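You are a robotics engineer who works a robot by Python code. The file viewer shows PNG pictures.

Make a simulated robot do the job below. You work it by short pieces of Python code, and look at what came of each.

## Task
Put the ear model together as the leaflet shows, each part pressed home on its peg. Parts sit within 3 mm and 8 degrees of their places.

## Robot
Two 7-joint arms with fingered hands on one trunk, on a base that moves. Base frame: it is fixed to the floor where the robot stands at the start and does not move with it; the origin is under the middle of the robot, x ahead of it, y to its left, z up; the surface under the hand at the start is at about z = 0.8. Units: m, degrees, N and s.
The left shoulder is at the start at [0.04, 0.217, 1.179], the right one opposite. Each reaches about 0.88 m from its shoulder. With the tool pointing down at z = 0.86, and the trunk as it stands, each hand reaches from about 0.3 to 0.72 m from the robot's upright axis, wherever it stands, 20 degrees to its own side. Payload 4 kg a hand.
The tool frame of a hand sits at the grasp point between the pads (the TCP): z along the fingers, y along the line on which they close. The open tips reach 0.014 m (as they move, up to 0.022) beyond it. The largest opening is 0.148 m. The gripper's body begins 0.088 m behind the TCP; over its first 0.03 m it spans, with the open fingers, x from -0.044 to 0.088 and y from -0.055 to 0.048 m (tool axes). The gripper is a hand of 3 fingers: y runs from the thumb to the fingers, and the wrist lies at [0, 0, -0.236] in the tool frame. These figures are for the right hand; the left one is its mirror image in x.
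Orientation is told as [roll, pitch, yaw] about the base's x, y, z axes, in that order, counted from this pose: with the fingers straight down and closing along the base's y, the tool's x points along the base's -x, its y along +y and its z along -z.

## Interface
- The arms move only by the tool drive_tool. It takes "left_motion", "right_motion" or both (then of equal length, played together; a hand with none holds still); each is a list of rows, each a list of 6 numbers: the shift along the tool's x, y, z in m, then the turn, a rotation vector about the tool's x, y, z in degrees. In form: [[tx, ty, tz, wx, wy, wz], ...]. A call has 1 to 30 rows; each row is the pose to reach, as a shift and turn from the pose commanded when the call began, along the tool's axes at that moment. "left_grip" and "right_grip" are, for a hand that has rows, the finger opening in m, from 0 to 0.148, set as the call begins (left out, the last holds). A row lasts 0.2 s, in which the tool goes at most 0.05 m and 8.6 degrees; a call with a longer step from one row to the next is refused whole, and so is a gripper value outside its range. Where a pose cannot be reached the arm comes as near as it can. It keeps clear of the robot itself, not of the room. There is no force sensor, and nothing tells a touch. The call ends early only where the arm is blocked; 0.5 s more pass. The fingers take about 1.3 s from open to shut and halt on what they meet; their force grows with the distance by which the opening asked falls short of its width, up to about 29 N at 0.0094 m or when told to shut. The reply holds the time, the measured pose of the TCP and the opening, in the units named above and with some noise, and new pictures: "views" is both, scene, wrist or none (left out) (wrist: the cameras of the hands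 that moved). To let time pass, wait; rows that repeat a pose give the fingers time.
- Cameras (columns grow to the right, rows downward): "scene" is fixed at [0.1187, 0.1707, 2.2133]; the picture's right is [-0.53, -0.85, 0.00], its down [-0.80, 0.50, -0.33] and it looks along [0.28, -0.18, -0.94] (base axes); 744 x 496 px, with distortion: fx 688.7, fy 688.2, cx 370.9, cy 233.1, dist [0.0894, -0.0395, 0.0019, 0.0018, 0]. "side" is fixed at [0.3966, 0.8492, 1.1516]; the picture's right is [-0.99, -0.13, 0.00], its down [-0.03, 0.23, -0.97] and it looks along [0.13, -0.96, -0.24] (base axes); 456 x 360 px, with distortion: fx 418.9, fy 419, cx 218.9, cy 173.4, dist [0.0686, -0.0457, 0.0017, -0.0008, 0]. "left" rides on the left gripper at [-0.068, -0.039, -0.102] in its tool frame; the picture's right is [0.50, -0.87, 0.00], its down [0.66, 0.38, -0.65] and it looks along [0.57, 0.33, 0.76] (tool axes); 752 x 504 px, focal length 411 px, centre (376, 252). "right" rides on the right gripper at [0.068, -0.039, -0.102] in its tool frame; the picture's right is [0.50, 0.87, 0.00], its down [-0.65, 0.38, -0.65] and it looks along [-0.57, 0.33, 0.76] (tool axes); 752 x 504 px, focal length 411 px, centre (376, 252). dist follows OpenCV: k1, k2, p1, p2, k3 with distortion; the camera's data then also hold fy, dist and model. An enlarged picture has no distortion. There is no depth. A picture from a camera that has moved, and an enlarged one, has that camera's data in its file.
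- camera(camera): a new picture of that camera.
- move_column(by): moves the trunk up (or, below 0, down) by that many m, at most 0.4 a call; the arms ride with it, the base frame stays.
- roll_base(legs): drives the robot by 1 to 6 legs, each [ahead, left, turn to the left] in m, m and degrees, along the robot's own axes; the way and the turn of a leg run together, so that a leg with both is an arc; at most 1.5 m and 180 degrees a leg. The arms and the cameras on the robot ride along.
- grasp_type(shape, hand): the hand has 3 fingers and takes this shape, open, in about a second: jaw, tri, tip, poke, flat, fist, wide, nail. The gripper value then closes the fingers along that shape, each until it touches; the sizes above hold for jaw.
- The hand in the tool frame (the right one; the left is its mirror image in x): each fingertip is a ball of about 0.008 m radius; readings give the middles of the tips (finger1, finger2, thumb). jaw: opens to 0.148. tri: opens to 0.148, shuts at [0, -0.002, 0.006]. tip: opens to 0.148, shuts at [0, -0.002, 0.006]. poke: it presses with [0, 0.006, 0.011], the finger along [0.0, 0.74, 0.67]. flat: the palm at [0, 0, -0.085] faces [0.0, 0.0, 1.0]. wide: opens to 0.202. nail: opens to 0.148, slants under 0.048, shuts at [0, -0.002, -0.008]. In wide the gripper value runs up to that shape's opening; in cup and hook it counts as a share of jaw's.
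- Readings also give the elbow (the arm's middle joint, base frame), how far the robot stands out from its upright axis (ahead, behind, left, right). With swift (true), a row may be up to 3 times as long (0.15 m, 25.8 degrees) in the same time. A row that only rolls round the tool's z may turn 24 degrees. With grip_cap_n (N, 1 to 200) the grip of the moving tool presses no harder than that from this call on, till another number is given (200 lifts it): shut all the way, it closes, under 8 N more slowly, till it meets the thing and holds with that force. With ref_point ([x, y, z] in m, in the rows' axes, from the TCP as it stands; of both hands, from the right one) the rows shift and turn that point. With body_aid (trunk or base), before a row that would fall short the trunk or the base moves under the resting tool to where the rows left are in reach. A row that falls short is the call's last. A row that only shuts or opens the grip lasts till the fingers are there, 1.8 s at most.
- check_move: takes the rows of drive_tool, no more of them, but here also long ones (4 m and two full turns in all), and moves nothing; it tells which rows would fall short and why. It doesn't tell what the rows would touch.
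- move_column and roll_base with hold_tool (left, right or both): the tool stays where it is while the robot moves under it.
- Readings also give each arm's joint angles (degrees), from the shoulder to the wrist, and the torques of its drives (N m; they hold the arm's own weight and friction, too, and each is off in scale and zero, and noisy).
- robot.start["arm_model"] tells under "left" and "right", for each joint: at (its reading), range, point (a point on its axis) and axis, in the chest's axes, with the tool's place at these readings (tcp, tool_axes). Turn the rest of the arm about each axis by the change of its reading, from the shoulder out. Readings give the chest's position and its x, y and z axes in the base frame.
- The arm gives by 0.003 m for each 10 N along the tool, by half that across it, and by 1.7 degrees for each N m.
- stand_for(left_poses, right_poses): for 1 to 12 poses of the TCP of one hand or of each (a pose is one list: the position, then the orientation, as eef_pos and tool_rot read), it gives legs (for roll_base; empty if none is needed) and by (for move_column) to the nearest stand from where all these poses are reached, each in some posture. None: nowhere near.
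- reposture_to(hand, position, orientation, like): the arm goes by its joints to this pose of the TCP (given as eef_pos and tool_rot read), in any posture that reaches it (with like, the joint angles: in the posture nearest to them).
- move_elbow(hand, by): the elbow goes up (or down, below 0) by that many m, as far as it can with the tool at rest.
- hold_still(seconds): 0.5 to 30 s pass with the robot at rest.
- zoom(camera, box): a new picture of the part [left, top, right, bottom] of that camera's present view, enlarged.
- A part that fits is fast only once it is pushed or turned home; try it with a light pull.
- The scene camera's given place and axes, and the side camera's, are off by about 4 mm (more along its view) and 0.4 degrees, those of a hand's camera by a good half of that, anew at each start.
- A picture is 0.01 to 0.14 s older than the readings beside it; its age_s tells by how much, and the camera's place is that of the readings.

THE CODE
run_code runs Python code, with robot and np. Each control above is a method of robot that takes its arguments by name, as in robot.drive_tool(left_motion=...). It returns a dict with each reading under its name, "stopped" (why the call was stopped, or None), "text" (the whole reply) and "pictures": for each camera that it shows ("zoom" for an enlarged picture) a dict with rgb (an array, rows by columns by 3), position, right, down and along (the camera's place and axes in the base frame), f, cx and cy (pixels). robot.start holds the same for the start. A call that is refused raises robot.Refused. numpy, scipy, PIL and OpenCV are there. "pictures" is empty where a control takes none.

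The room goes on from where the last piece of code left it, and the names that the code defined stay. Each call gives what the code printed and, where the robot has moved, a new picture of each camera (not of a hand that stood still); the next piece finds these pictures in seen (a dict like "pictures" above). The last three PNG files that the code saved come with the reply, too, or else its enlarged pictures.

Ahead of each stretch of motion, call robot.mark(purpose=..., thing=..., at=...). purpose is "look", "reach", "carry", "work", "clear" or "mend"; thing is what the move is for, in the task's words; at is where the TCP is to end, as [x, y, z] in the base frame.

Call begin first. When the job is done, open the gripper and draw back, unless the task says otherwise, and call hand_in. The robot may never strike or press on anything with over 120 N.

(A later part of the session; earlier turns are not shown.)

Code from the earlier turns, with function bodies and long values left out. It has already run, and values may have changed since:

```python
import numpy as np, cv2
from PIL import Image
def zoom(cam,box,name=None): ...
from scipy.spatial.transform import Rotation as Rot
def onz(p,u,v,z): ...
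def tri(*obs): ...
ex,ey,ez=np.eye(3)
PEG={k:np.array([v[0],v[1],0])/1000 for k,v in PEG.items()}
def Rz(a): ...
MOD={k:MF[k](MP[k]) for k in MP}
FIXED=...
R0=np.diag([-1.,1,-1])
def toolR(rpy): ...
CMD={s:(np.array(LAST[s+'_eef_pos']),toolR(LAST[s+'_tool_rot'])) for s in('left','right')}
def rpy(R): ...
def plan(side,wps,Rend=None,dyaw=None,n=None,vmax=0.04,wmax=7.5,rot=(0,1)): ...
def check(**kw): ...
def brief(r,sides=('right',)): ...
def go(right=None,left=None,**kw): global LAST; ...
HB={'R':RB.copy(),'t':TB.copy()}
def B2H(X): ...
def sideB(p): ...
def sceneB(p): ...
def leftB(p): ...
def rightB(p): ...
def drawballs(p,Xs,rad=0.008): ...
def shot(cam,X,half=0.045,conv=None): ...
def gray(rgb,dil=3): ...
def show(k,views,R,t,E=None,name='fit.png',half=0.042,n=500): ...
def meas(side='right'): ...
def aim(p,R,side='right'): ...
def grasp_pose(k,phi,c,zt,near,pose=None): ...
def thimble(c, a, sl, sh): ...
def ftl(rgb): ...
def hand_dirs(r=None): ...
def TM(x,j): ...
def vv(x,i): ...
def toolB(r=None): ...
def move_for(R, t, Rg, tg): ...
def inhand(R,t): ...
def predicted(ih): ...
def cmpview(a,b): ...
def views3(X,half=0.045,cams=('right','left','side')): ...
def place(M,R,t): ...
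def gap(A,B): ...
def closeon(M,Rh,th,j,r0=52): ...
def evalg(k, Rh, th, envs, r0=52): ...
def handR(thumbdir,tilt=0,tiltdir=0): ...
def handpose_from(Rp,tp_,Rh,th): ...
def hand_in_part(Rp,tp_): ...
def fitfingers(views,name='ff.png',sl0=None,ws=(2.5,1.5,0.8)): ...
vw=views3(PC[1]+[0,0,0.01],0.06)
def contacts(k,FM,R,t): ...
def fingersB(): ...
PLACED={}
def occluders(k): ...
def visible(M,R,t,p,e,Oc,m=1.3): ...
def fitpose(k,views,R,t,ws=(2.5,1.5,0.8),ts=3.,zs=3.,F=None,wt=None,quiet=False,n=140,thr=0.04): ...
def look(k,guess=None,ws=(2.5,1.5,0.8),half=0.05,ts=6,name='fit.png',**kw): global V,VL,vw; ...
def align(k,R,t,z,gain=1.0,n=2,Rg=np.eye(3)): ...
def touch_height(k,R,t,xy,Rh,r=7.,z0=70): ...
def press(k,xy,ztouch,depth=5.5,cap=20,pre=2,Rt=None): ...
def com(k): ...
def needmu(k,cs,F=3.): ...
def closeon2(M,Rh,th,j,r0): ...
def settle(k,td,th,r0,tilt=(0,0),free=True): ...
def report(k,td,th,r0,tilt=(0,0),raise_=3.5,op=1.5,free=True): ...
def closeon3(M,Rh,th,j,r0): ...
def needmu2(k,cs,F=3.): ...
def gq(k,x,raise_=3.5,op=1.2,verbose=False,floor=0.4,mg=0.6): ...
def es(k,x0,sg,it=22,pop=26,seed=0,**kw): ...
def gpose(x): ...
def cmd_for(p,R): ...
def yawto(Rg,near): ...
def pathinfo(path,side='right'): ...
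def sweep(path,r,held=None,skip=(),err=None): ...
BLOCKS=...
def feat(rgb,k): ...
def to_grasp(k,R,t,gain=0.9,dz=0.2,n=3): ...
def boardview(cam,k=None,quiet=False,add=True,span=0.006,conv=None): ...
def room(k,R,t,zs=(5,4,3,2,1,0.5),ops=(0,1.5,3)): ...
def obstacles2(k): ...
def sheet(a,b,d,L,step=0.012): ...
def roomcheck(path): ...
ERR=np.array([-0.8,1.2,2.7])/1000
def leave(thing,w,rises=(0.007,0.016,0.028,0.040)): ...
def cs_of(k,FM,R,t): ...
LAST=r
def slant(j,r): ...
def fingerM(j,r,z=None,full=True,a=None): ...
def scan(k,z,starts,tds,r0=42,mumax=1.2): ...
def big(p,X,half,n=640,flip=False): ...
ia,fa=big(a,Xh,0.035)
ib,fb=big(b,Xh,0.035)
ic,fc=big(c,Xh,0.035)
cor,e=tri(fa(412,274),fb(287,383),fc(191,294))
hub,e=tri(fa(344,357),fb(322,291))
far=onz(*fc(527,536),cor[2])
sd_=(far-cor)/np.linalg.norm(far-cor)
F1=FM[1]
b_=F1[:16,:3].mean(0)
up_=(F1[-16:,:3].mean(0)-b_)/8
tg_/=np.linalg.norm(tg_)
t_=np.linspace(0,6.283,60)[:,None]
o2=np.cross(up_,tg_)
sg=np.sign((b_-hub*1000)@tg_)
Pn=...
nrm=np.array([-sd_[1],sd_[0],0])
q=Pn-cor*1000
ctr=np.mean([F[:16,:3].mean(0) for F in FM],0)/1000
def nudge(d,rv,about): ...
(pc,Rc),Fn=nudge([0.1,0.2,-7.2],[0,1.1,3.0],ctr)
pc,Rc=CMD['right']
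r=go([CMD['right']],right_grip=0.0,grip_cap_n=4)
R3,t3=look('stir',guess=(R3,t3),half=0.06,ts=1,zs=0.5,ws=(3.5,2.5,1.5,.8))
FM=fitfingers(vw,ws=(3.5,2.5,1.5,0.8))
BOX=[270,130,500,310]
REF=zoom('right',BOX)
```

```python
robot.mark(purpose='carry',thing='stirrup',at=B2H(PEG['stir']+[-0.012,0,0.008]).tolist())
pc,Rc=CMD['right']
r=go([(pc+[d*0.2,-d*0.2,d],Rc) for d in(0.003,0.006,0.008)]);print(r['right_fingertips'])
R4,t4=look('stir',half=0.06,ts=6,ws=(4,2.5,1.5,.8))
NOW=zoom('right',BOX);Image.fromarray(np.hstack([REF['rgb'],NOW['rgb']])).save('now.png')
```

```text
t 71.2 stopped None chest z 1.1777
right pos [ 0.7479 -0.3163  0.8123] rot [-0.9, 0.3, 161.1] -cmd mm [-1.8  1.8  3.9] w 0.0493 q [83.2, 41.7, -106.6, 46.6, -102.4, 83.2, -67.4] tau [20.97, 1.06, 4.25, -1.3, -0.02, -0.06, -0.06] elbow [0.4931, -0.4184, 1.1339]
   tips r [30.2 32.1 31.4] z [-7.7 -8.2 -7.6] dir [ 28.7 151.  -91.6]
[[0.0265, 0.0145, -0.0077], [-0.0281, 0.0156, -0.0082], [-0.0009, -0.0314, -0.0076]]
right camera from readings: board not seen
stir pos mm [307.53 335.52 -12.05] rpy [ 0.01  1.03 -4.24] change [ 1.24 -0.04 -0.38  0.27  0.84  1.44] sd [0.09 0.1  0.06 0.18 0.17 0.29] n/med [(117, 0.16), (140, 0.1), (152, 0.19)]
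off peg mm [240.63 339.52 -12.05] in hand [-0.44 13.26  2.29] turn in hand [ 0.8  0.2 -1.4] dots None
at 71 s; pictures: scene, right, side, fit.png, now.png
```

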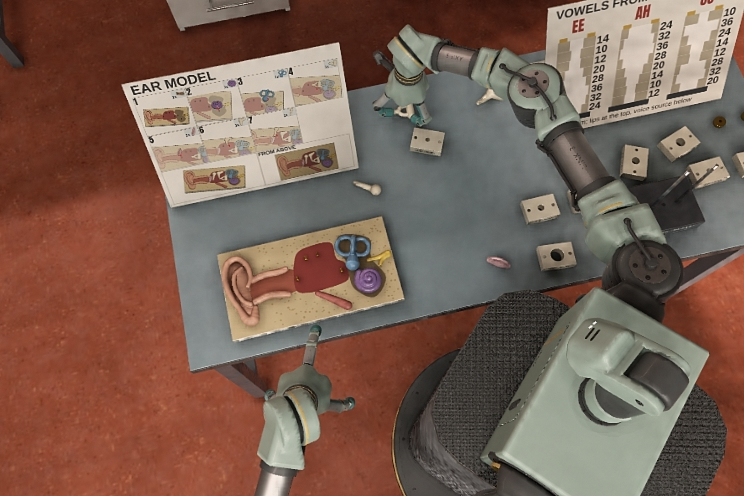

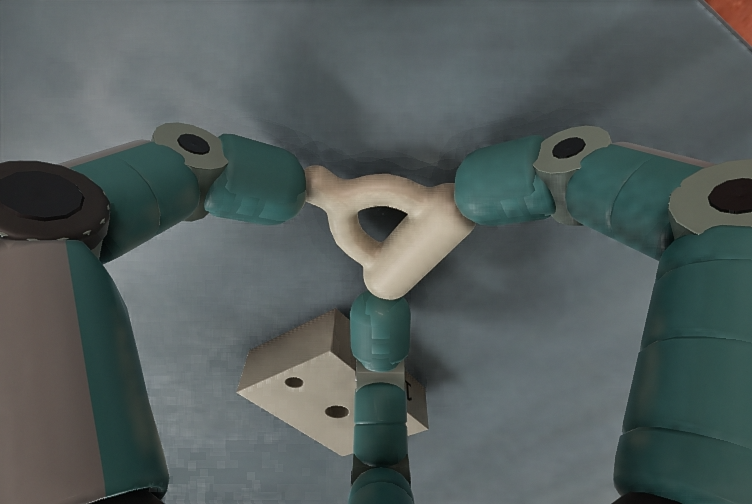

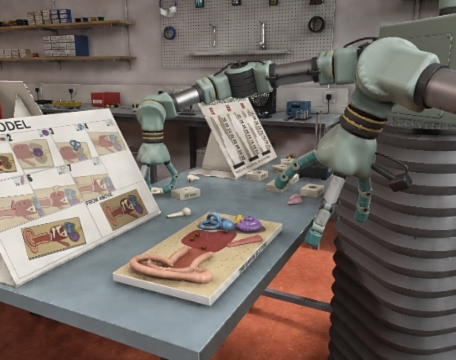

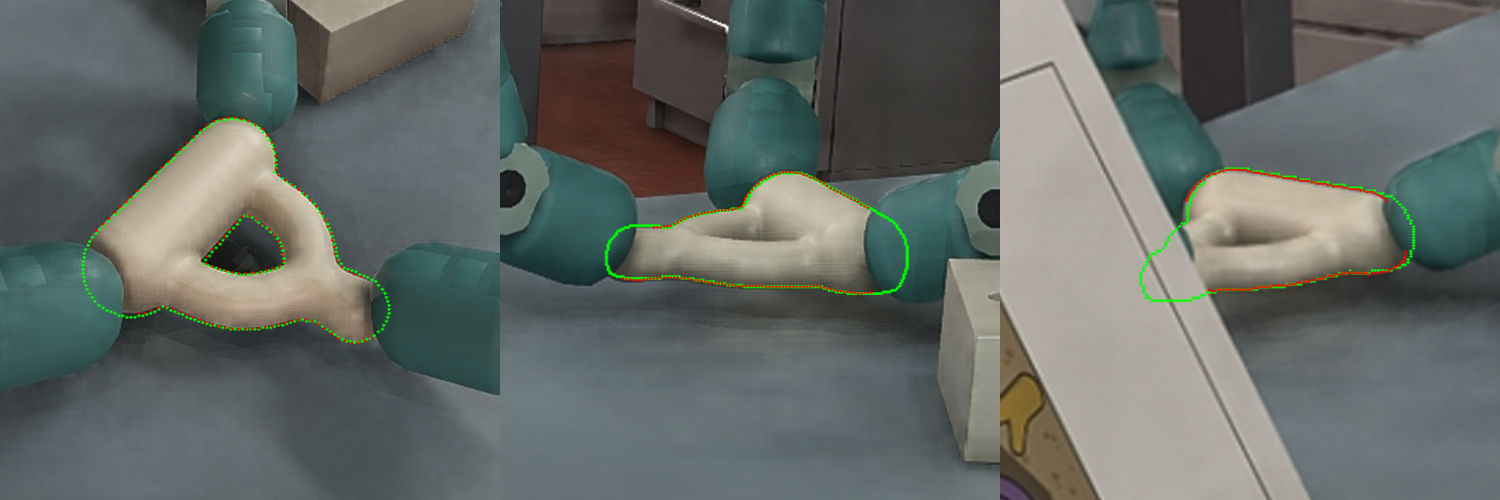

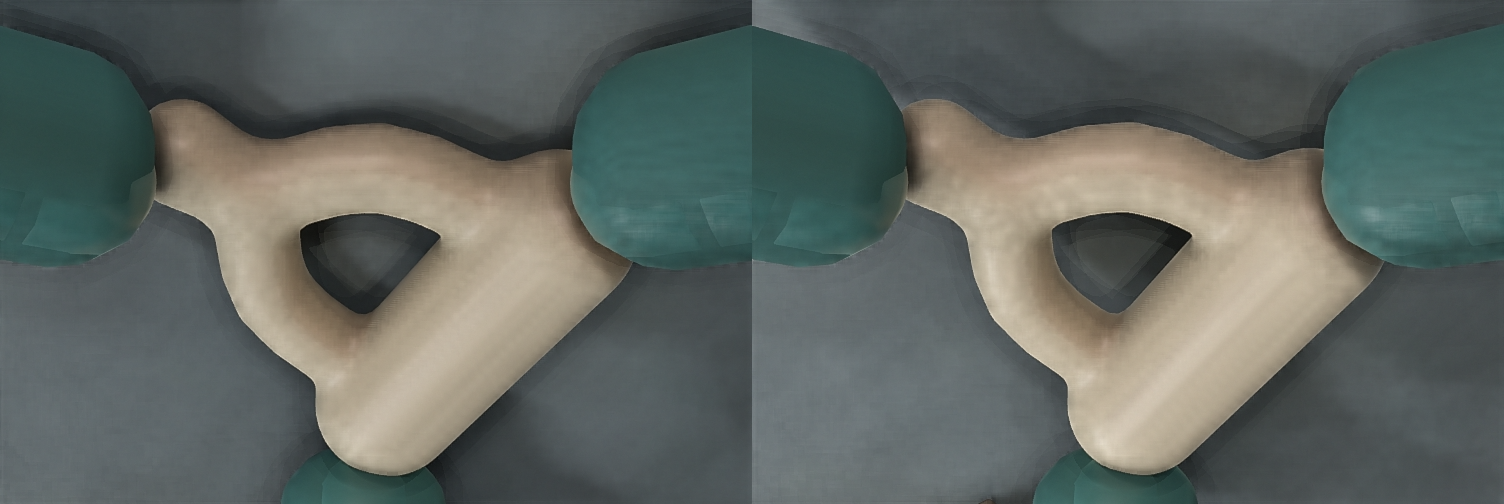

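```python
IH=inhand(Rz(-4.8)@Rot.from_euler('y',0.5,degrees=True).as_matrix(),t4);Rq,tq=predicted(IH)
pc,Rc=move_for(Rq,tq,np.eye(3),PEG['stir']+[0,0,0.0125]);p0=CMD['right'][0];dy,PSIn=yawto(Rc,166);print(dy)
path=plan('right',[p0+[0.005,0,0.06],p0+[-0.06,0,0.06],[0.54,-0.32,0.865],[0.52,-0.10,0.875],pc+[0,0,0.05],pc+[0,0,0.03],pc],Rend=Rc,dyaw=dy,n=21,rot=(0.1,0.8))
BLOCKS=np.vstack([BLOCKS[1:]*[1,1,1,1.5]-[0,0,20,0]]+[np.r_[(cor*1000+sd_*a_-nrm*b_)-[0,0,6],6] for a_ in np.linspace(4,64,9) for b_ in np.linspace(4,44,6)])
pathinfo(path);sweep(path,31,held=('stir',IH),skip=('stir',));roomcheck(path);check(right=path)
room('stir',Rq,tq,zs=(12,8,7,6,5),ops=(0,1,2))
```

```text
4.799527201197094
max step mm 30.5 deg 0.4
clearance [7.9, 13.5, 21.4, 26.2, 30.1, 34.5, 37.5, 45.2, 57.1, 58.4, 61.8, 66.7, 46.1, 29.7, 19.6, 17.8, 14.8, 14.5, 9.9, 5.3, 4.1]
room mm [71, 73, 78, 80, 75, 73, 67, 65, 69, 78, 91, 108, 126, 137, 150, 163, 175, 181, 180, 177, 176]
every row is in reach
right fingertips at the last pose, as now bent (base frame): [[0.524, -0.002, 0.842], [0.471, 0.01, 0.843], [0.509, 0.05, 0.843]]
12 [[7.6, 8.7, 24.2], [7.2, 8.4, 24.0], [6.8, 8.1, 23.8]] floor 11.9
8 [[3.9, 5.7, 21.9], [3.5, 5.4, 21.8], [3.2, 5.0, 21.7]] floor 7.9
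7 [[3.0, 5.0, 21.4], [2.6, 4.6, 21.3], [2.3, 4.3, 21.2]] floor 6.9
6 [[2.1, 4.3, 20.9], [1.7, 4.0, 20.8], [1.3, 3.6, 20.7]] floor 5.9
5 [[1.2, 3.7, 20.4], [0.8, 3.3, 20.3], [0.5, 2.9, 20.2]] floor 4.9
at 71 s; pictures: scene, side
```

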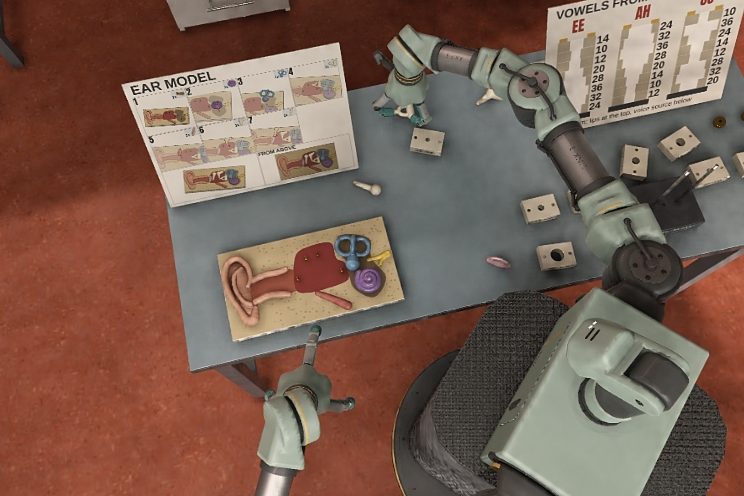

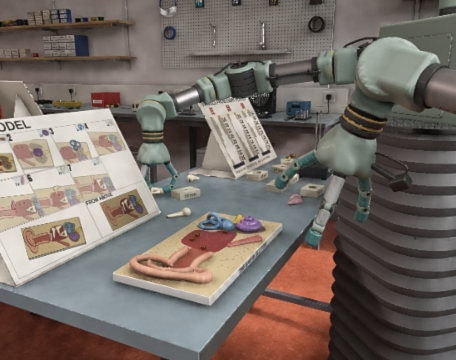

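```python
r=go(path);PSI=PSIn
NOW=zoom('right',BOX);Image.fromarray(np.hstack([REF['rgb'],NOW['rgb']])).save('now.png')
def featb(rgb,k):
    f=cv2.GaussianBlur(np.asarray(rgb,np.float32),(0,0),0.8);R,G,B=f[...,0],f[...,1],f[...,2];s=(R+G+B)/3+15
    if k=='drum': return np.minimum(np.clip((B/(R+5)-0.45)/0.25,0,1),np.clip(((R-G)/s-0.02)/0.14,0,1))*0.8+0.5*np.log(s)
    return np.minimum(np.clip((G/(R+3)-0.5)/0.33,0,1),np.clip(((R-B)/s+0.06)/0.16,0,1))*0.8+0.4*np.log(B+15)
R3,t3=look('stir',half=0.055,ts=3,ws=(3,2,1.2,.8),F=featb)
```

```text
t 76.6 stopped None chest z 1.1819
right pos [0.502  0.0204 0.8349] rot [-0.3, 0.0, 166.0] -cmd mm [-0.5  2.6  2. ] w 0.043 q [85.7, 15.8, -103.9, 86.8, -119.8, 88.5, -5.6] tau [20.73, 0.74, 6.48, 0.61, -0.13, -0.12, 0.02] elbow [0.4952, -0.253, 1.1462]
   tips r [31.3 30.4 30.1] z [-7.3 -8.5 -7.8] dir [ 29.9 151.9 -89.6]
stir pos mm [65.16 -3.83 11.05] rpy [ 1.73 -7.82 -1.93] change [-0.51 -0.88  0.4   1.85 -7.73 -1.89] sd [0.07 0.08 0.06 0.22 0.2  0.23] n/med [(130, 0.1), (127, 0.08), (121, 0.08)]
off peg mm [-1.74  0.17 11.05] in hand [-1.28 12.69  1.89] turn in hand [-7.8  1.3  1.9] dots 37
at 82 s; pictures: scene, right, side, now.png, fit.png
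```

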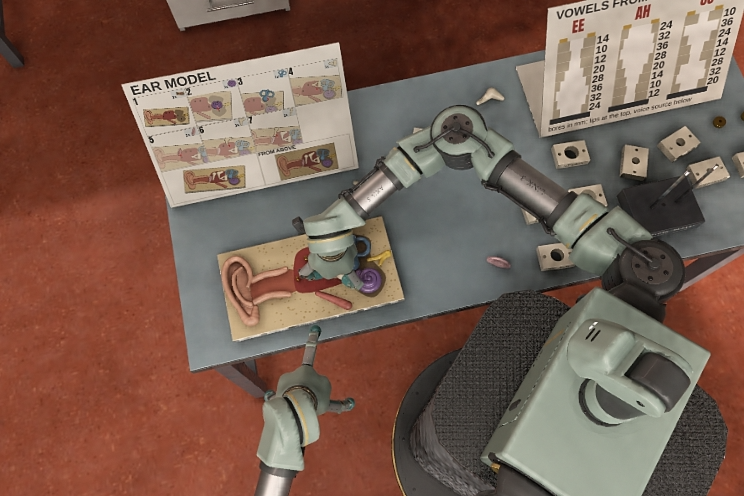

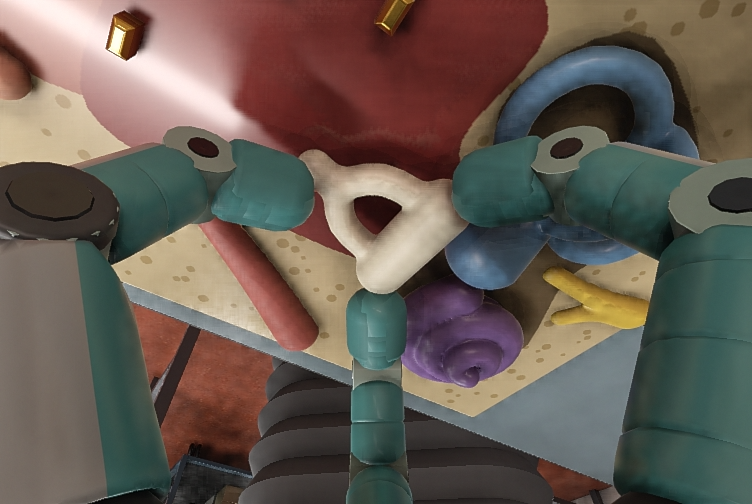

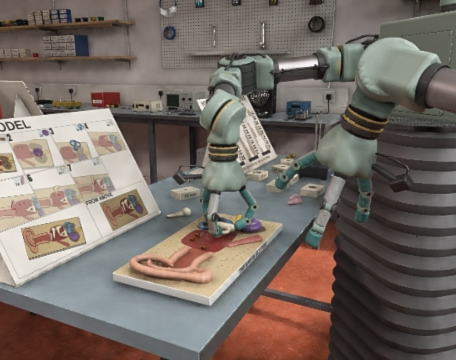

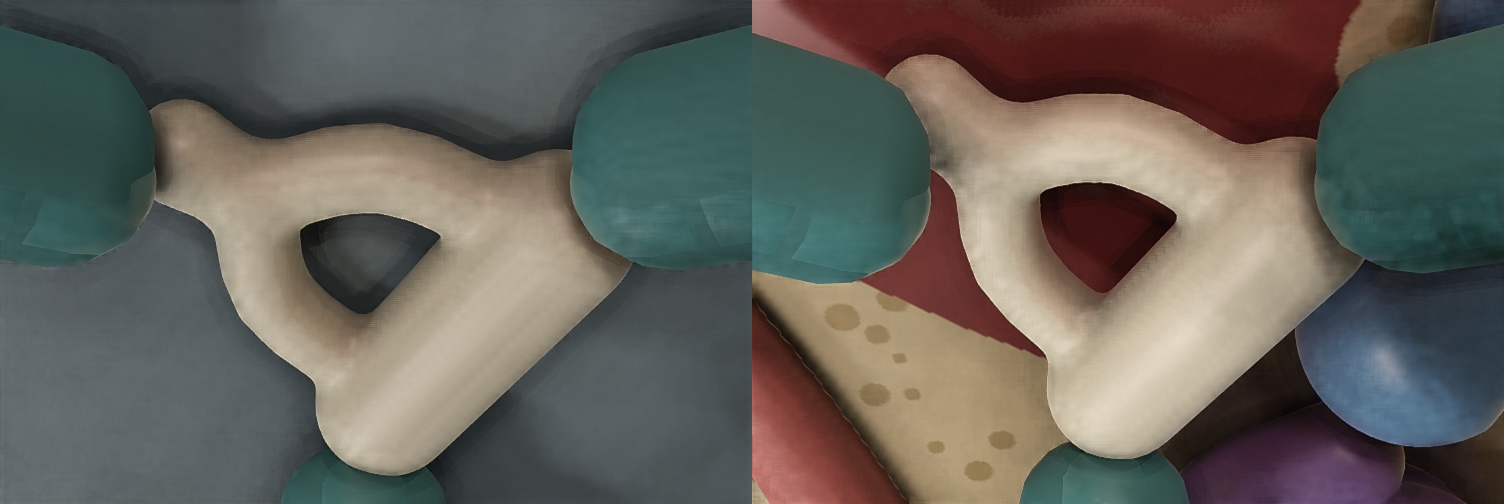

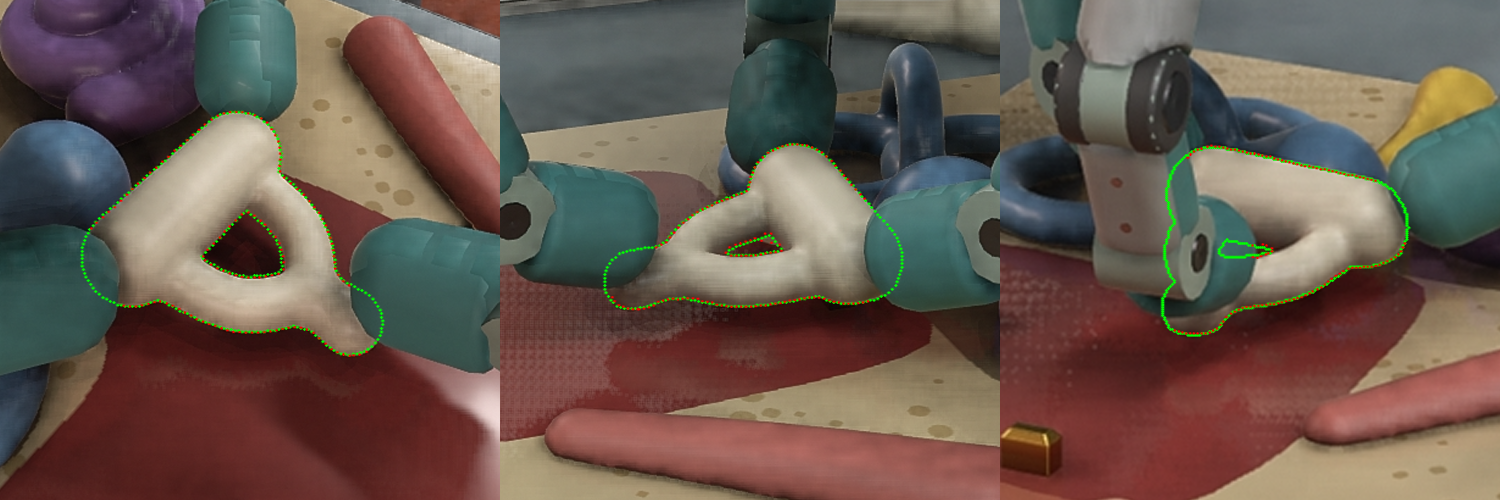

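```python
import time, inspect
t0=time.time()
R4,t4=look('stir',guess=(R3,t3),F=featb)
print(time.time()-t0)
print(np.round(t4*1000,2), rpy(R4))
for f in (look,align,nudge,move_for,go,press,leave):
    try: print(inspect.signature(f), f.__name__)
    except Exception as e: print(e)
```

```text
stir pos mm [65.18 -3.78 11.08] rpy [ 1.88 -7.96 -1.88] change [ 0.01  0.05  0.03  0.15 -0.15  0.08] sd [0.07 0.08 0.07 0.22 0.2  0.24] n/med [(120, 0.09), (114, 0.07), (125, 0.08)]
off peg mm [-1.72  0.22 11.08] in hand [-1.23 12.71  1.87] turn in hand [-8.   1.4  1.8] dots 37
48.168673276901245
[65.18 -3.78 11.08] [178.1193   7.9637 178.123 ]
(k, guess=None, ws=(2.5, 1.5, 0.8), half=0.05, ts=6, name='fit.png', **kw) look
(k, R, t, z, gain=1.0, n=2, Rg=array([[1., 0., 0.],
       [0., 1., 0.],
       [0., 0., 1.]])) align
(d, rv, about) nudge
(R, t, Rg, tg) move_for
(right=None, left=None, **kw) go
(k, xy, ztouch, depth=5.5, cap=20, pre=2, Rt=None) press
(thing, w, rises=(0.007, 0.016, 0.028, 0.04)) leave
at 89 s; pictures: fit.png
```

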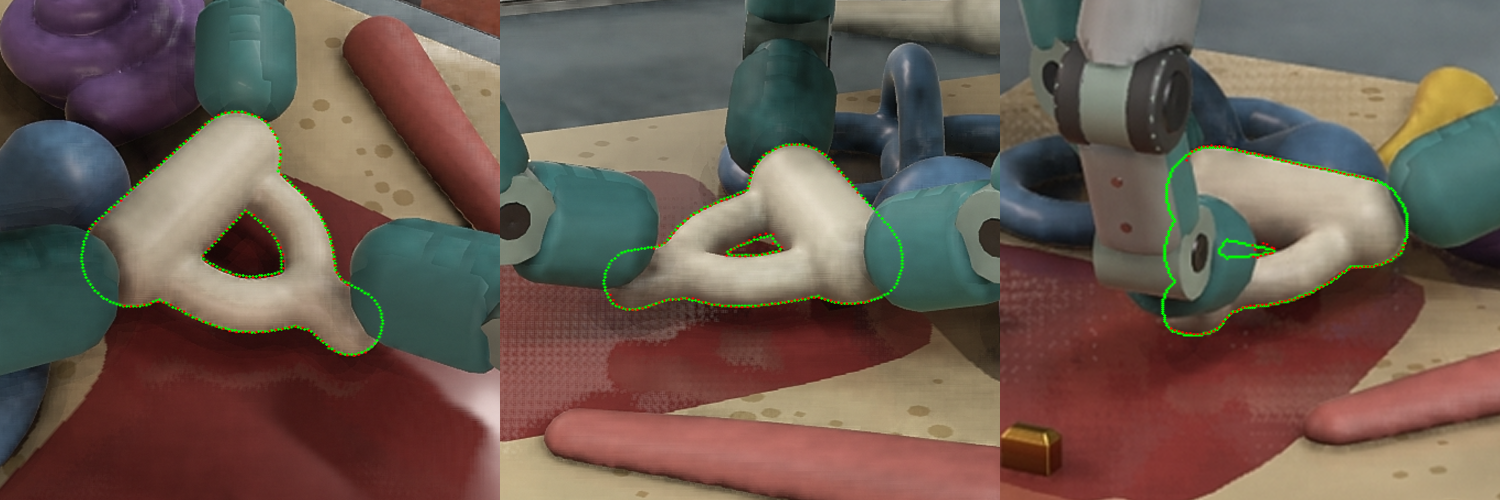

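```python
print(np.round(LAST['right_fingertips'],4), LAST['right_opening'] if 'right_opening' in LAST else [k for k in LAST if 'right' in k])
print('full levelling'); room('stir',R4,t4,zs=(8,6,5,4,3,2),ops=(0,1.5,3))
rv=Rot.from_matrix(R4).as_rotvec()
for f in (0.5,0.0):
    Rf=Rot.from_rotvec(rv*[f,f,1]).as_matrix()
    print('levelling share',f); room('stir',Rf,t4,zs=(8,6,5,4,3,2),ops=(0,1.5,3))
```

```text
[[ 0.0271  0.0156 -0.0073]
 [-0.0268  0.0143 -0.0085]
 [ 0.0002 -0.0301 -0.0078]] ['right_eef_pos', 'right_tool_rot', 'right_gripper_width', 'right_shape', 'right_fingertips', 'right_joint angles', 'right_joint torques', 'right_elbow', "right joints allow a turn about the tool's z of"]
full levelling
8 [[1.1, 3.2, 26.5], [0.6, 2.6, 26.1], [0.1, 2.0, 25.7]] floor 6.1
6 [[-0.8, 1.7, 25.2], [-1.3, 1.1, 24.9], [-1.8, 0.5, 24.6]] floor 4.1
5 [[-1.7, 1.1, 24.6], [-2.2, 0.4, 24.4], [-2.8, -0.3, 24.0]] floor 3.1
4 [[-2.7, 0.4, 24.0], [-3.2, -0.3, 23.8], [-3.7, -1.0, 23.5]] floor 2.1
3 [[-3.6, -0.2, 23.5], [-4.1, -0.9, 23.2], [-4.7, -1.6, 23.0]] floor 1.1
2 [[-4.5, -0.7, 22.9], [-5.1, -1.5, 22.7], [-5.6, -2.2, 22.5]] floor 0.1
levelling share 0.5
8 [[2.1, 4.1, 23.7], [1.5, 3.5, 23.4], [1.0, 3.0, 23.2]] floor 6.9
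6 [[0.2, 2.7, 22.5], [-0.4, 2.0, 22.3], [-0.9, 1.5, 22.1]] floor 4.9
5 [[-0.8, 2.0, 22.0], [-1.3, 1.3, 21.7], [-1.8, 0.7, 21.5]] floor 3.9
4 [[-1.7, 1.4, 21.5], [-2.2, 0.7, 21.2], [-2.8, 0.1, 21.0]] floor 2.9
3 [[-2.6, 0.8, 21.0], [-3.2, 0.1, 20.7], [-3.7, -0.6, 20.5]] floor 1.9
2 [[-3.5, 0.2, 20.5], [-4.1, -0.5, 20.2], [-4.6, -1.2, 20.0]] floor 0.9
levelling share 0.0
8 [[2.9, 5.0, 21.2], [2.4, 4.4, 20.9], [1.8, 3.9, 20.7]] floor 7.6
6 [[1.1, 3.6, 20.2], [0.5, 3.0, 19.9], [-0.0, 2.4, 19.6]] floor 5.6
5 [[0.2, 3.0, 19.7], [-0.4, 2.3, 19.4], [-0.9, 1.7, 19.1]] floor 4.6
4 [[-0.8, 2.3, 19.2], [-1.3, 1.7, 18.9], [-1.8, 1.1, 18.7]] floor 3.6
3 [[-1.7, 1.7, 18.8], [-2.2, 1.1, 18.5], [-2.8, 0.4, 18.2]] floor 2.6
2 [[-2.5, 1.2, 18.4], [-3.1, 0.5, 18.1], [-3.7, -0.2, 17.8]] floor 1.6
at 89 s; pictures: none, as the robot has not moved
```

```python
robot.mark(purpose='carry',thing='stirrup',at=(CMD['right'][0]+ERR-[0,0,0.006]).tolist())
Rg=Rot.from_euler('y',-6.5,degrees=True).as_matrix()
print(Rot.from_matrix(R4).as_rotvec(degrees=True))
IH=inhand(R4,t4)
r=align('stir',R4,t4,0.0082,gain=0.95,n=2,Rg=Rg)
R5,t5=look('stir',F=featb)
```

```text
[ 1.7471 -7.993  -1.7431]
step mm [-1.01 -1.44 -2.55]
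t 89.5 stopped None chest z 1.1819
right pos [0.501  0.0167 0.8324] rot [-2.1, -1.7, 167.9] -cmd mm [-0.5  0.4  2.1] w 0.043 q [84.7, 17.7, -102.8, 87.7, -119.0, 86.4, -7.9] tau [20.32, 1.14, 7.22, 0.31, 0.01, -0.26, -0.04] elbow [0.4986, -0.2637, 1.139]
   tips r [31.3 30.4 30.1] z [-7.3 -8.5 -7.8] dir [ 29.9 151.9 -89.6]
stir pos mm [66.98 -3.23  7.84] rpy [-0.17 -6.37  0.42] change [-1.96 -0.01 -0.37 -0.15 -0.01  0.17] sd [0.07 0.09 0.06 0.22 0.19 0.24] n/med [(122, 0.1), (113, 0.06), (114, 0.07)]
off peg mm [0.08 0.77 7.84] in hand [-1.01 10.77  2.31] turn in hand [ 0.  -0.2 -0.2] dots 34
at 94 s; pictures: scene, side, fit.png
```

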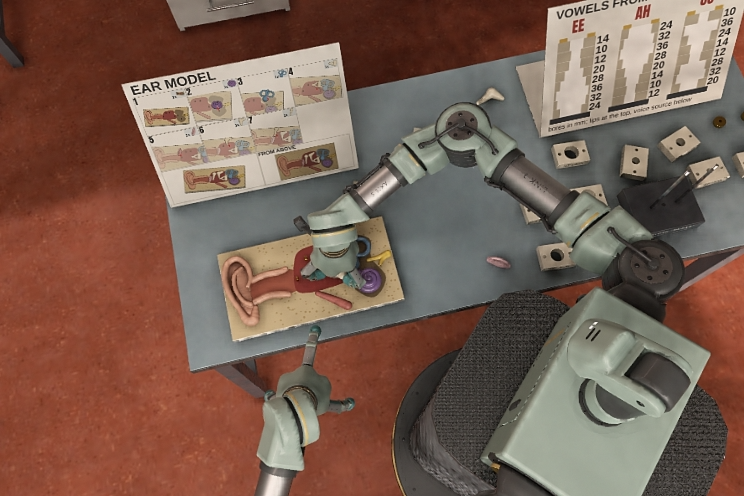

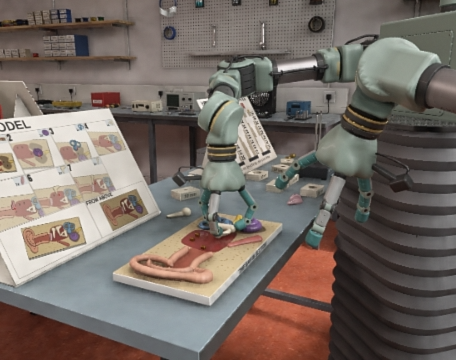

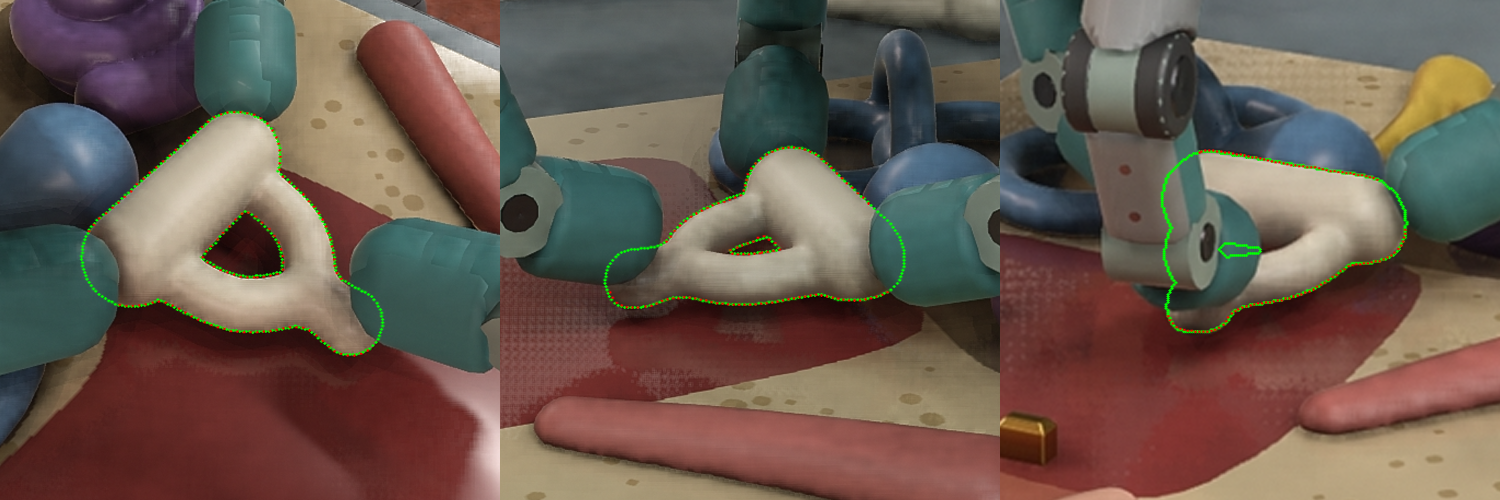

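```python
IH=inhand(R5,t5)
pc,Rc=move_for(R5,t5,Rg,PEG['stir']+[-0.0001,-0.0001,0.0050])
p0=CMD['right'][0]
r=go([(np.r_[pc[:2],p0[2]-0.0007],Rc),(pc,Rc)])
R6,t6=look('stir',F=featb)
```

```text
t 96.9 stopped None chest z 1.1819
right pos [0.501  0.0186 0.8296] rot [-1.8, -1.5, 167.4] -cmd mm [0.3 1.8 2.1] w 0.043 q [84.6, 17.3, -103.1, 87.5, -119.4, 86.5, -7.0] tau [20.08, 0.18, 6.7, -0.07, -0.11, -0.24, -0.07] elbow [0.4989, -0.2625, 1.1431]
   tips r [31.3 30.4 30.1] z [-7.3 -8.5 -7.8] dir [ 29.9 151.9 -89.6]
stir pos mm [66.29 -3.71  5.95] rpy [ 0.14 -7.08 -0.04] change [ 1.09  0.2   0.85  0.08 -0.44  0.06] sd [0.07 0.08 0.07 0.22 0.2  0.24] n/med [(122, 0.08), (113, 0.06), (117, 0.08)]
off peg mm [-0.61  0.29  5.95] in hand [-0.95 11.85  1.42] turn in hand [-0.4  0.  -0.1] dots 33
at 101 s; pictures: scene, side, fit.png
```

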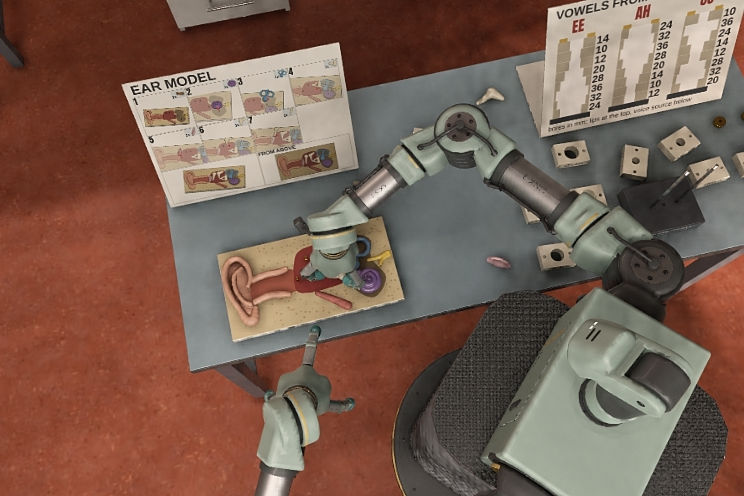

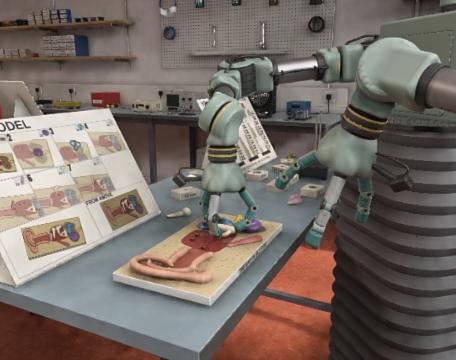

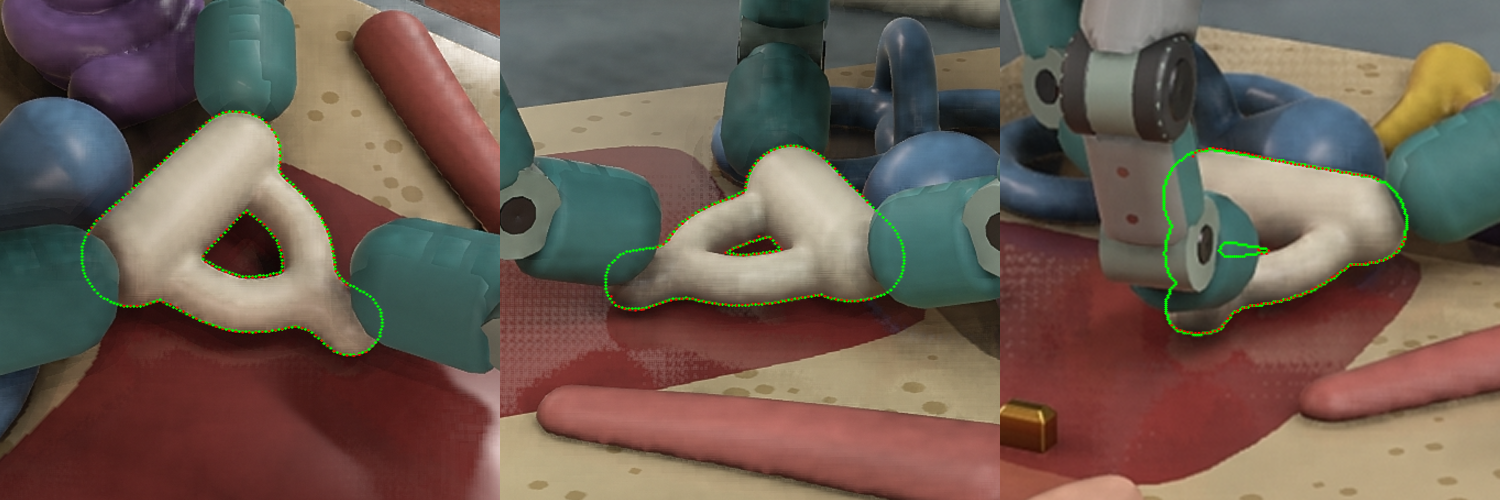

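```python
pc,Rc=move_for(R6,t6,R6,PEG['stir']+[-0.0001,0.0,0.0047])
r=go([(pc,Rc)])
r=go([(pc,Rc),(pc,Rc)],right_grip=0.048)
R7,t7=look('stir',guess=(np.eye(3),PEG['stir']+[0,0,0.002]),F=featb,ws=(4,2.5,1.5,0.8))
```

```text
t 104.0 stopped None chest z 1.1819
right pos [0.5015 0.018  0.83  ] rot [-1.8, -1.5, 167.4] -cmd mm [1.2 1.6 3.8] w 0.043 q [84.5, 17.3, -103.1, 87.6, -119.5, 86.4, -6.9] tau [20.62, 0.41, 6.98, 0.58, -0.22, -0.3, 0.09] elbow [0.4964, -0.2621, 1.1413]
   tips r [31.3 30.4 30.1] z [-7.3 -8.5 -7.8] dir [ 29.9 151.9 -89.6]
t 105.0 stopped None chest z 1.1819
right pos [0.5015 0.0181 0.8297] rot [-1.8, -1.5, 167.4] -cmd mm [1.2 1.7 3.5] w 0.0484 q [84.4, 17.3, -103.1, 87.6, -119.5, 86.4, -6.9] tau [20.74, 0.16, 6.88, -0.11, -0.16, -0.04, 0.02] elbow [0.4964, -0.2621, 1.1413]
   tips r [32.5 32.4 31.3] z [-7.9 -7.3 -8.9] dir [ 29.7 149.2 -91.1]
stir pos mm [66.86 -3.97  0.79] rpy [-0.04  0.2   0.17] change [-0.04  0.03 -1.21 -0.04  0.2   0.17] sd [0.07 0.08 0.06 0.21 0.18 0.24] n/med [(122, 0.08), (116, 0.05), (122, 0.1)]
off peg mm [-0.04  0.03  0.79] in hand [-1.72 12.18  6.69] turn in hand [ 6.8  0.6 -0.4] dots 32
at 105 s; pictures: scene, right, side, fit.png
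```

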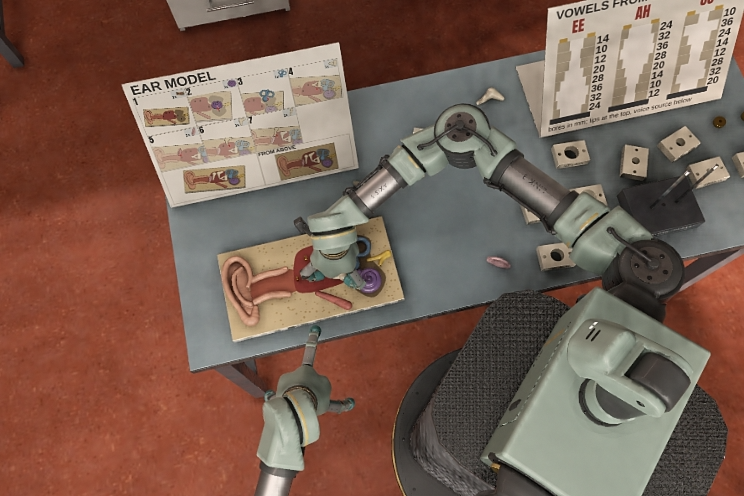

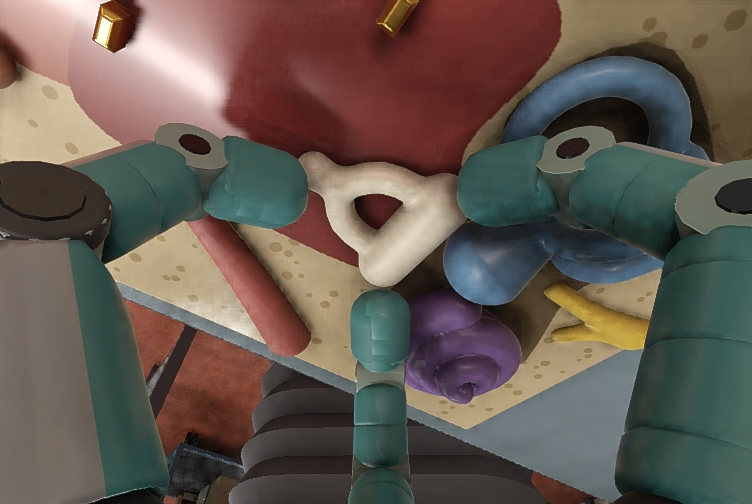

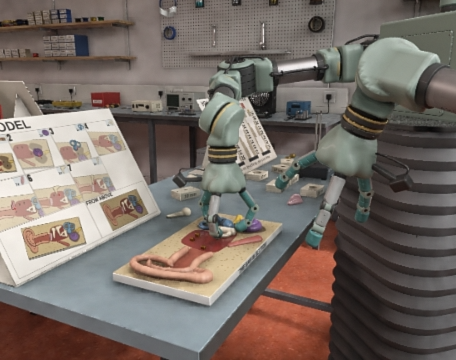

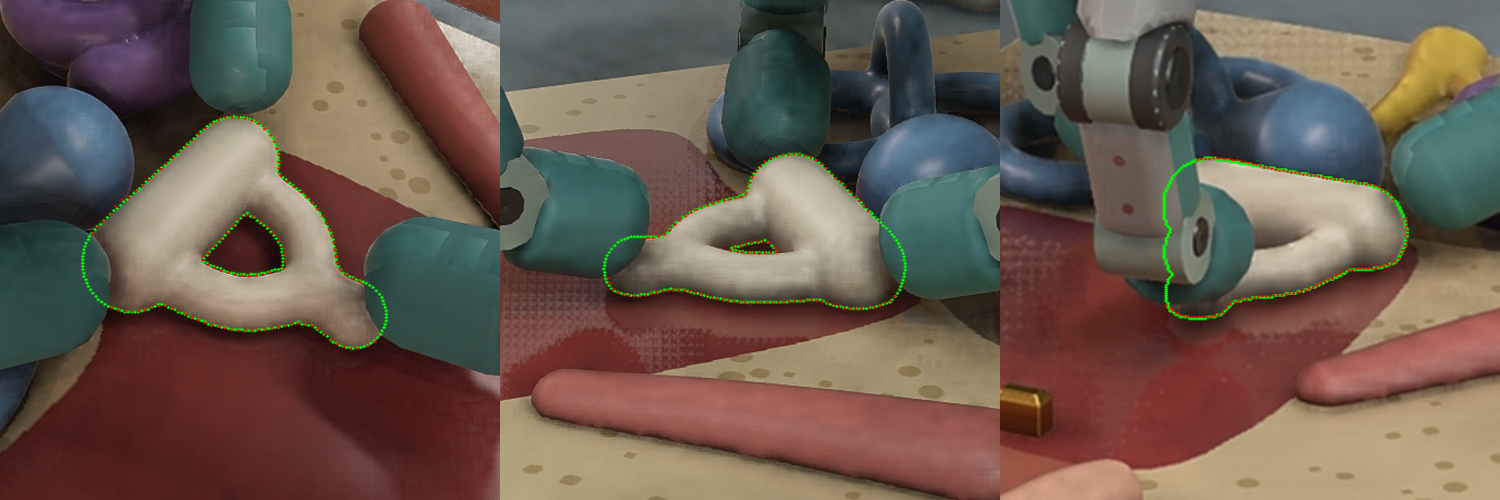

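```python
PLACED['stir']=(R7,t7)
M=MOD['stir']; print(M.min(0),M.max(0), (M[:,2]+M[:,3]).max())
```

```text
[-35.774  -14.9534   2.593    4.6576] [ 0.     14.9534  4.2138  8.6783] 12.892098346174087
at 105 s; pictures: none, as the robot has not moved
```

```python
pc,Rc=CMD['right']
Rup=toolR([0,0,166]) if True else None
pm,Rm=meas(); _,Rlev=aim(pm,Rup)
up=plan('right',[pc+[0,0,0.02],pc+HB['R']@np.array([0.004,0,0])+[0,0,0.042]],Rend=Rlev,n=4,rot=(0.3,1))
sweep(up,32.3,skip=(),err=pm-pc)
SHAPE='jaw'
for rr in (82,70,60,50,40,30,20): sweep(up[-1:],rr,err=pm-pc)
Rh=HB['R'].T@Rup@R0
Ob=np.vstack([FIXED]+[place(MOD[j],PLACED[j][0],PLACED[j][1]*1000) for j in PLACED if j!='stir'])
for du in (-8,-6,-5,-4,-3,-2):
    xy=PEG['stir'][:2]*1000+[du,0]
    z,g=touch_height('stir',R7,t7,xy,Rh)
    F=np.vstack([fingerM(j,7.5) for j in range(3)])
    print(du,round(z,1),g,'others',gap(place(F,Rh,np.r_[xy,z]),Ob)[0].round(1),[ (place(fingerM(j,7.5),Rh,np.r_[xy,z])[:16,:2].mean(0)-PEG['stir'][:2]*1000).round(1) for j in range(3)])
SHAPE='nail'
print(toolB()[0]*1000)
```

```text
clearance [4.7, 16.6, 24.8, 30.3]
clearance [21.7]
clearance [17.9]
clearance [16.8]
clearance [17.3]
clearance [19.3]
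clearance [22.9]
clearance [21.9]
-8 28.0 [np.float64(-0.8), np.float64(-0.3), np.float64(7.0)] others 9.8 [array([-4.7, 10.1]), array([-2.8, -8.3]), array([-19.4,   0.9])]
-6 28.4 [np.float64(-0.8), np.float64(-0.1), np.float64(7.9)] others 8.2 [array([-2.7, 10.1]), array([-0.8, -8.3]), array([-17.4,   0.9])]
-5 28.5 [np.float64(-0.8), np.float64(0.1), np.float64(8.3)] others 7.4 [array([-1.7, 10.1]), array([ 0.2, -8.3]), array([-16.4,   0.9])]
-4 28.6 [np.float64(-0.8), np.float64(0.1), np.float64(8.0)] others 6.6 [array([-0.7, 10.1]), array([ 1.2, -8.3]), array([-15.4,   0.9])]
-3 28.6 [np.float64(-0.8), np.float64(0.3), np.float64(7.3)] others 5.7 [array([ 0.3, 10.1]), array([ 2.2, -8.3]), array([-14.4,   0.9])]
-2 28.5 [np.float64(-0.8), np.float64(0.4), np.float64(6.6)] others 4.9 [array([ 1.3, 10.1]), array([ 3.2, -8.3]), array([-13.4,   0.9])]
[54.766  -3.2798  7.8119]
at 105 s; pictures: none, as the robot has not moved
```

```python
pc,Rc=CMD['right'];pm,Rm=meas()
Rup=toolR([0,0,163]);_,Rlev=aim(pm,Rup)
xy=PEG['stir'][:2]+[-0.0045,-0.0003]
ptop,_=aim(B2H(np.r_[xy,0.046]),Rup)
robot.mark(purpose='work',thing='stirrup',at=B2H(np.r_[xy,0.028]).tolist())
up=plan('right',[pc+[0,0,0.025],ptop],Rend=Rlev,n=4,rot=(0.3,1))
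sweep(up,32.3,err=pm-pc)
r=go(up)
r=robot.grasp_type(shape='jaw',hand='right');LAST=r;SHAPE='jaw';PSI=163
brief(r)
print(toolB()[0]*1000)
```

```text
clearance [4.2, 15.0, 20.8, 24.4]
t 106.3 stopped None chest z 1.1819
right pos [0.497  0.0121 0.8657] rot [-0.1, -0.1, 163.0] -cmd mm [0.1 2.6 1.3] w 0.0484 q [88.8, 17.5, -102.8, 90.8, -118.6, 91.4, -2.3] tau [21.64, 0.04, 6.91, 0.11, 0.01, -0.02, 0.02] elbow [0.5038, -0.2632, 1.1711]
   tips r [32.5 32.4 31.3] z [-7.9 -7.3 -8.9] dir [ 29.7 149.2 -91.1]
t 107.2 stopped None chest z 1.1819
right pos [0.497  0.0121 0.8659] rot [0.0, -0.1, 163.0] -cmd mm [0.1 2.6 1.5] w 0.1445 q [88.8, 17.5, -102.8, 90.8, -118.5, 91.4, -2.3] tau [20.59, 0.92, 6.96, -0.24, -0.04, -0.11, 0.01] elbow [0.5038, -0.2632, 1.1711]
   tips r [80.7 80.8 81.5] z [5.5 6.2 7.2] dir [ 29.6 149.9 -90.1]
[61.882  -5.6619 44.0111]
at 107 s; pictures: scene, right, side
```

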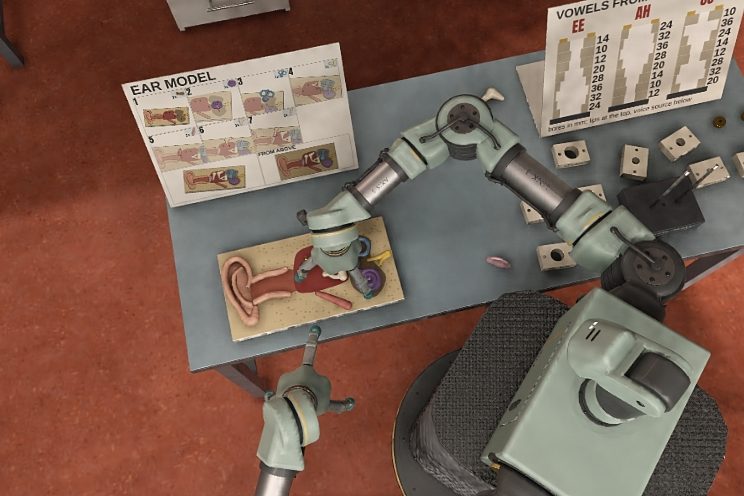

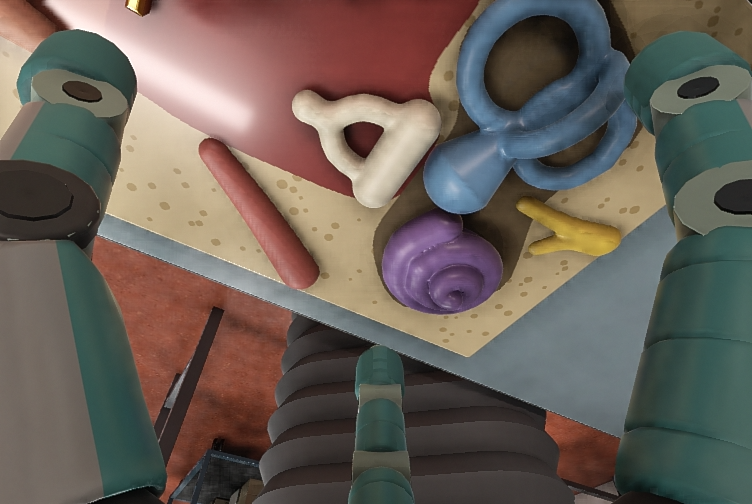

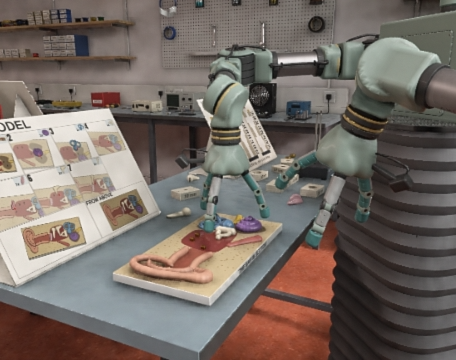

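```python
Rh=HB['R'].T@Rup@R0
zt,g=touch_height('stir',R7,t7,xy*1000,Rh);print(zt,g)
p0,Rc=CMD['right']
pt,_=aim(B2H(np.r_[xy,zt/1000]),Rup)
zs=[0.02,0.06,0.12,0.2,0.32,0.48,0.66,0.85,1.0]
path=[(p0+(pt-p0)*[min(1,2*f),min(1,2*f),f],Rc) for f in zs]+[(pt-[0,0,d/1000],Rc) for d in (3,6,7)]
r=go(path,right_grip=0.0,grip_cap_n=20)
print(toolB()[0]*1000)
R8,t8=look('stir',guess=(R7,t7),F=featb)
```

```text
28.55525592733071 [np.float64(-0.8), np.float64(0.1), np.float64(8.3)]
t 114.6 stopped None chest z 1.1823
right pos [0.4979 0.0101 0.8486] rot [-0.1, 0.0, 162.9] -cmd mm [-0.2  1.6  6.7] w 0.0 q [86.9, 17.4, -103.5, 89.7, -119.6, 89.8, -2.0] tau [16.18, -1.23, 4.92, 0.07, -0.02, -0.47, -0.04] elbow [0.497, -0.2628, 1.1568]
   tips r [6.7 6.3 6.7] z [5.7 6.6 6.6] dir [ 27.7 149.3 -90.9]
[63.4946 -4.1739 26.7112]
stir pos mm [66.88 -3.87  0.93] rpy [ 0.28 -0.17  0.3 ] change [ 0.01  0.1   0.14  0.32 -0.37  0.13] sd [0.09 0.11 0.12 0.38 0.25 0.22] n/med [(76, 0.09), (108, 0.07), (115, 0.09)]
off peg mm [-0.02  0.13  0.93] in hand [ 0.22  3.43 25.78] turn in hand [ 8.1 -1.  -5. ] dots 34
at 115 s; pictures: scene, right, side, fit.png
```

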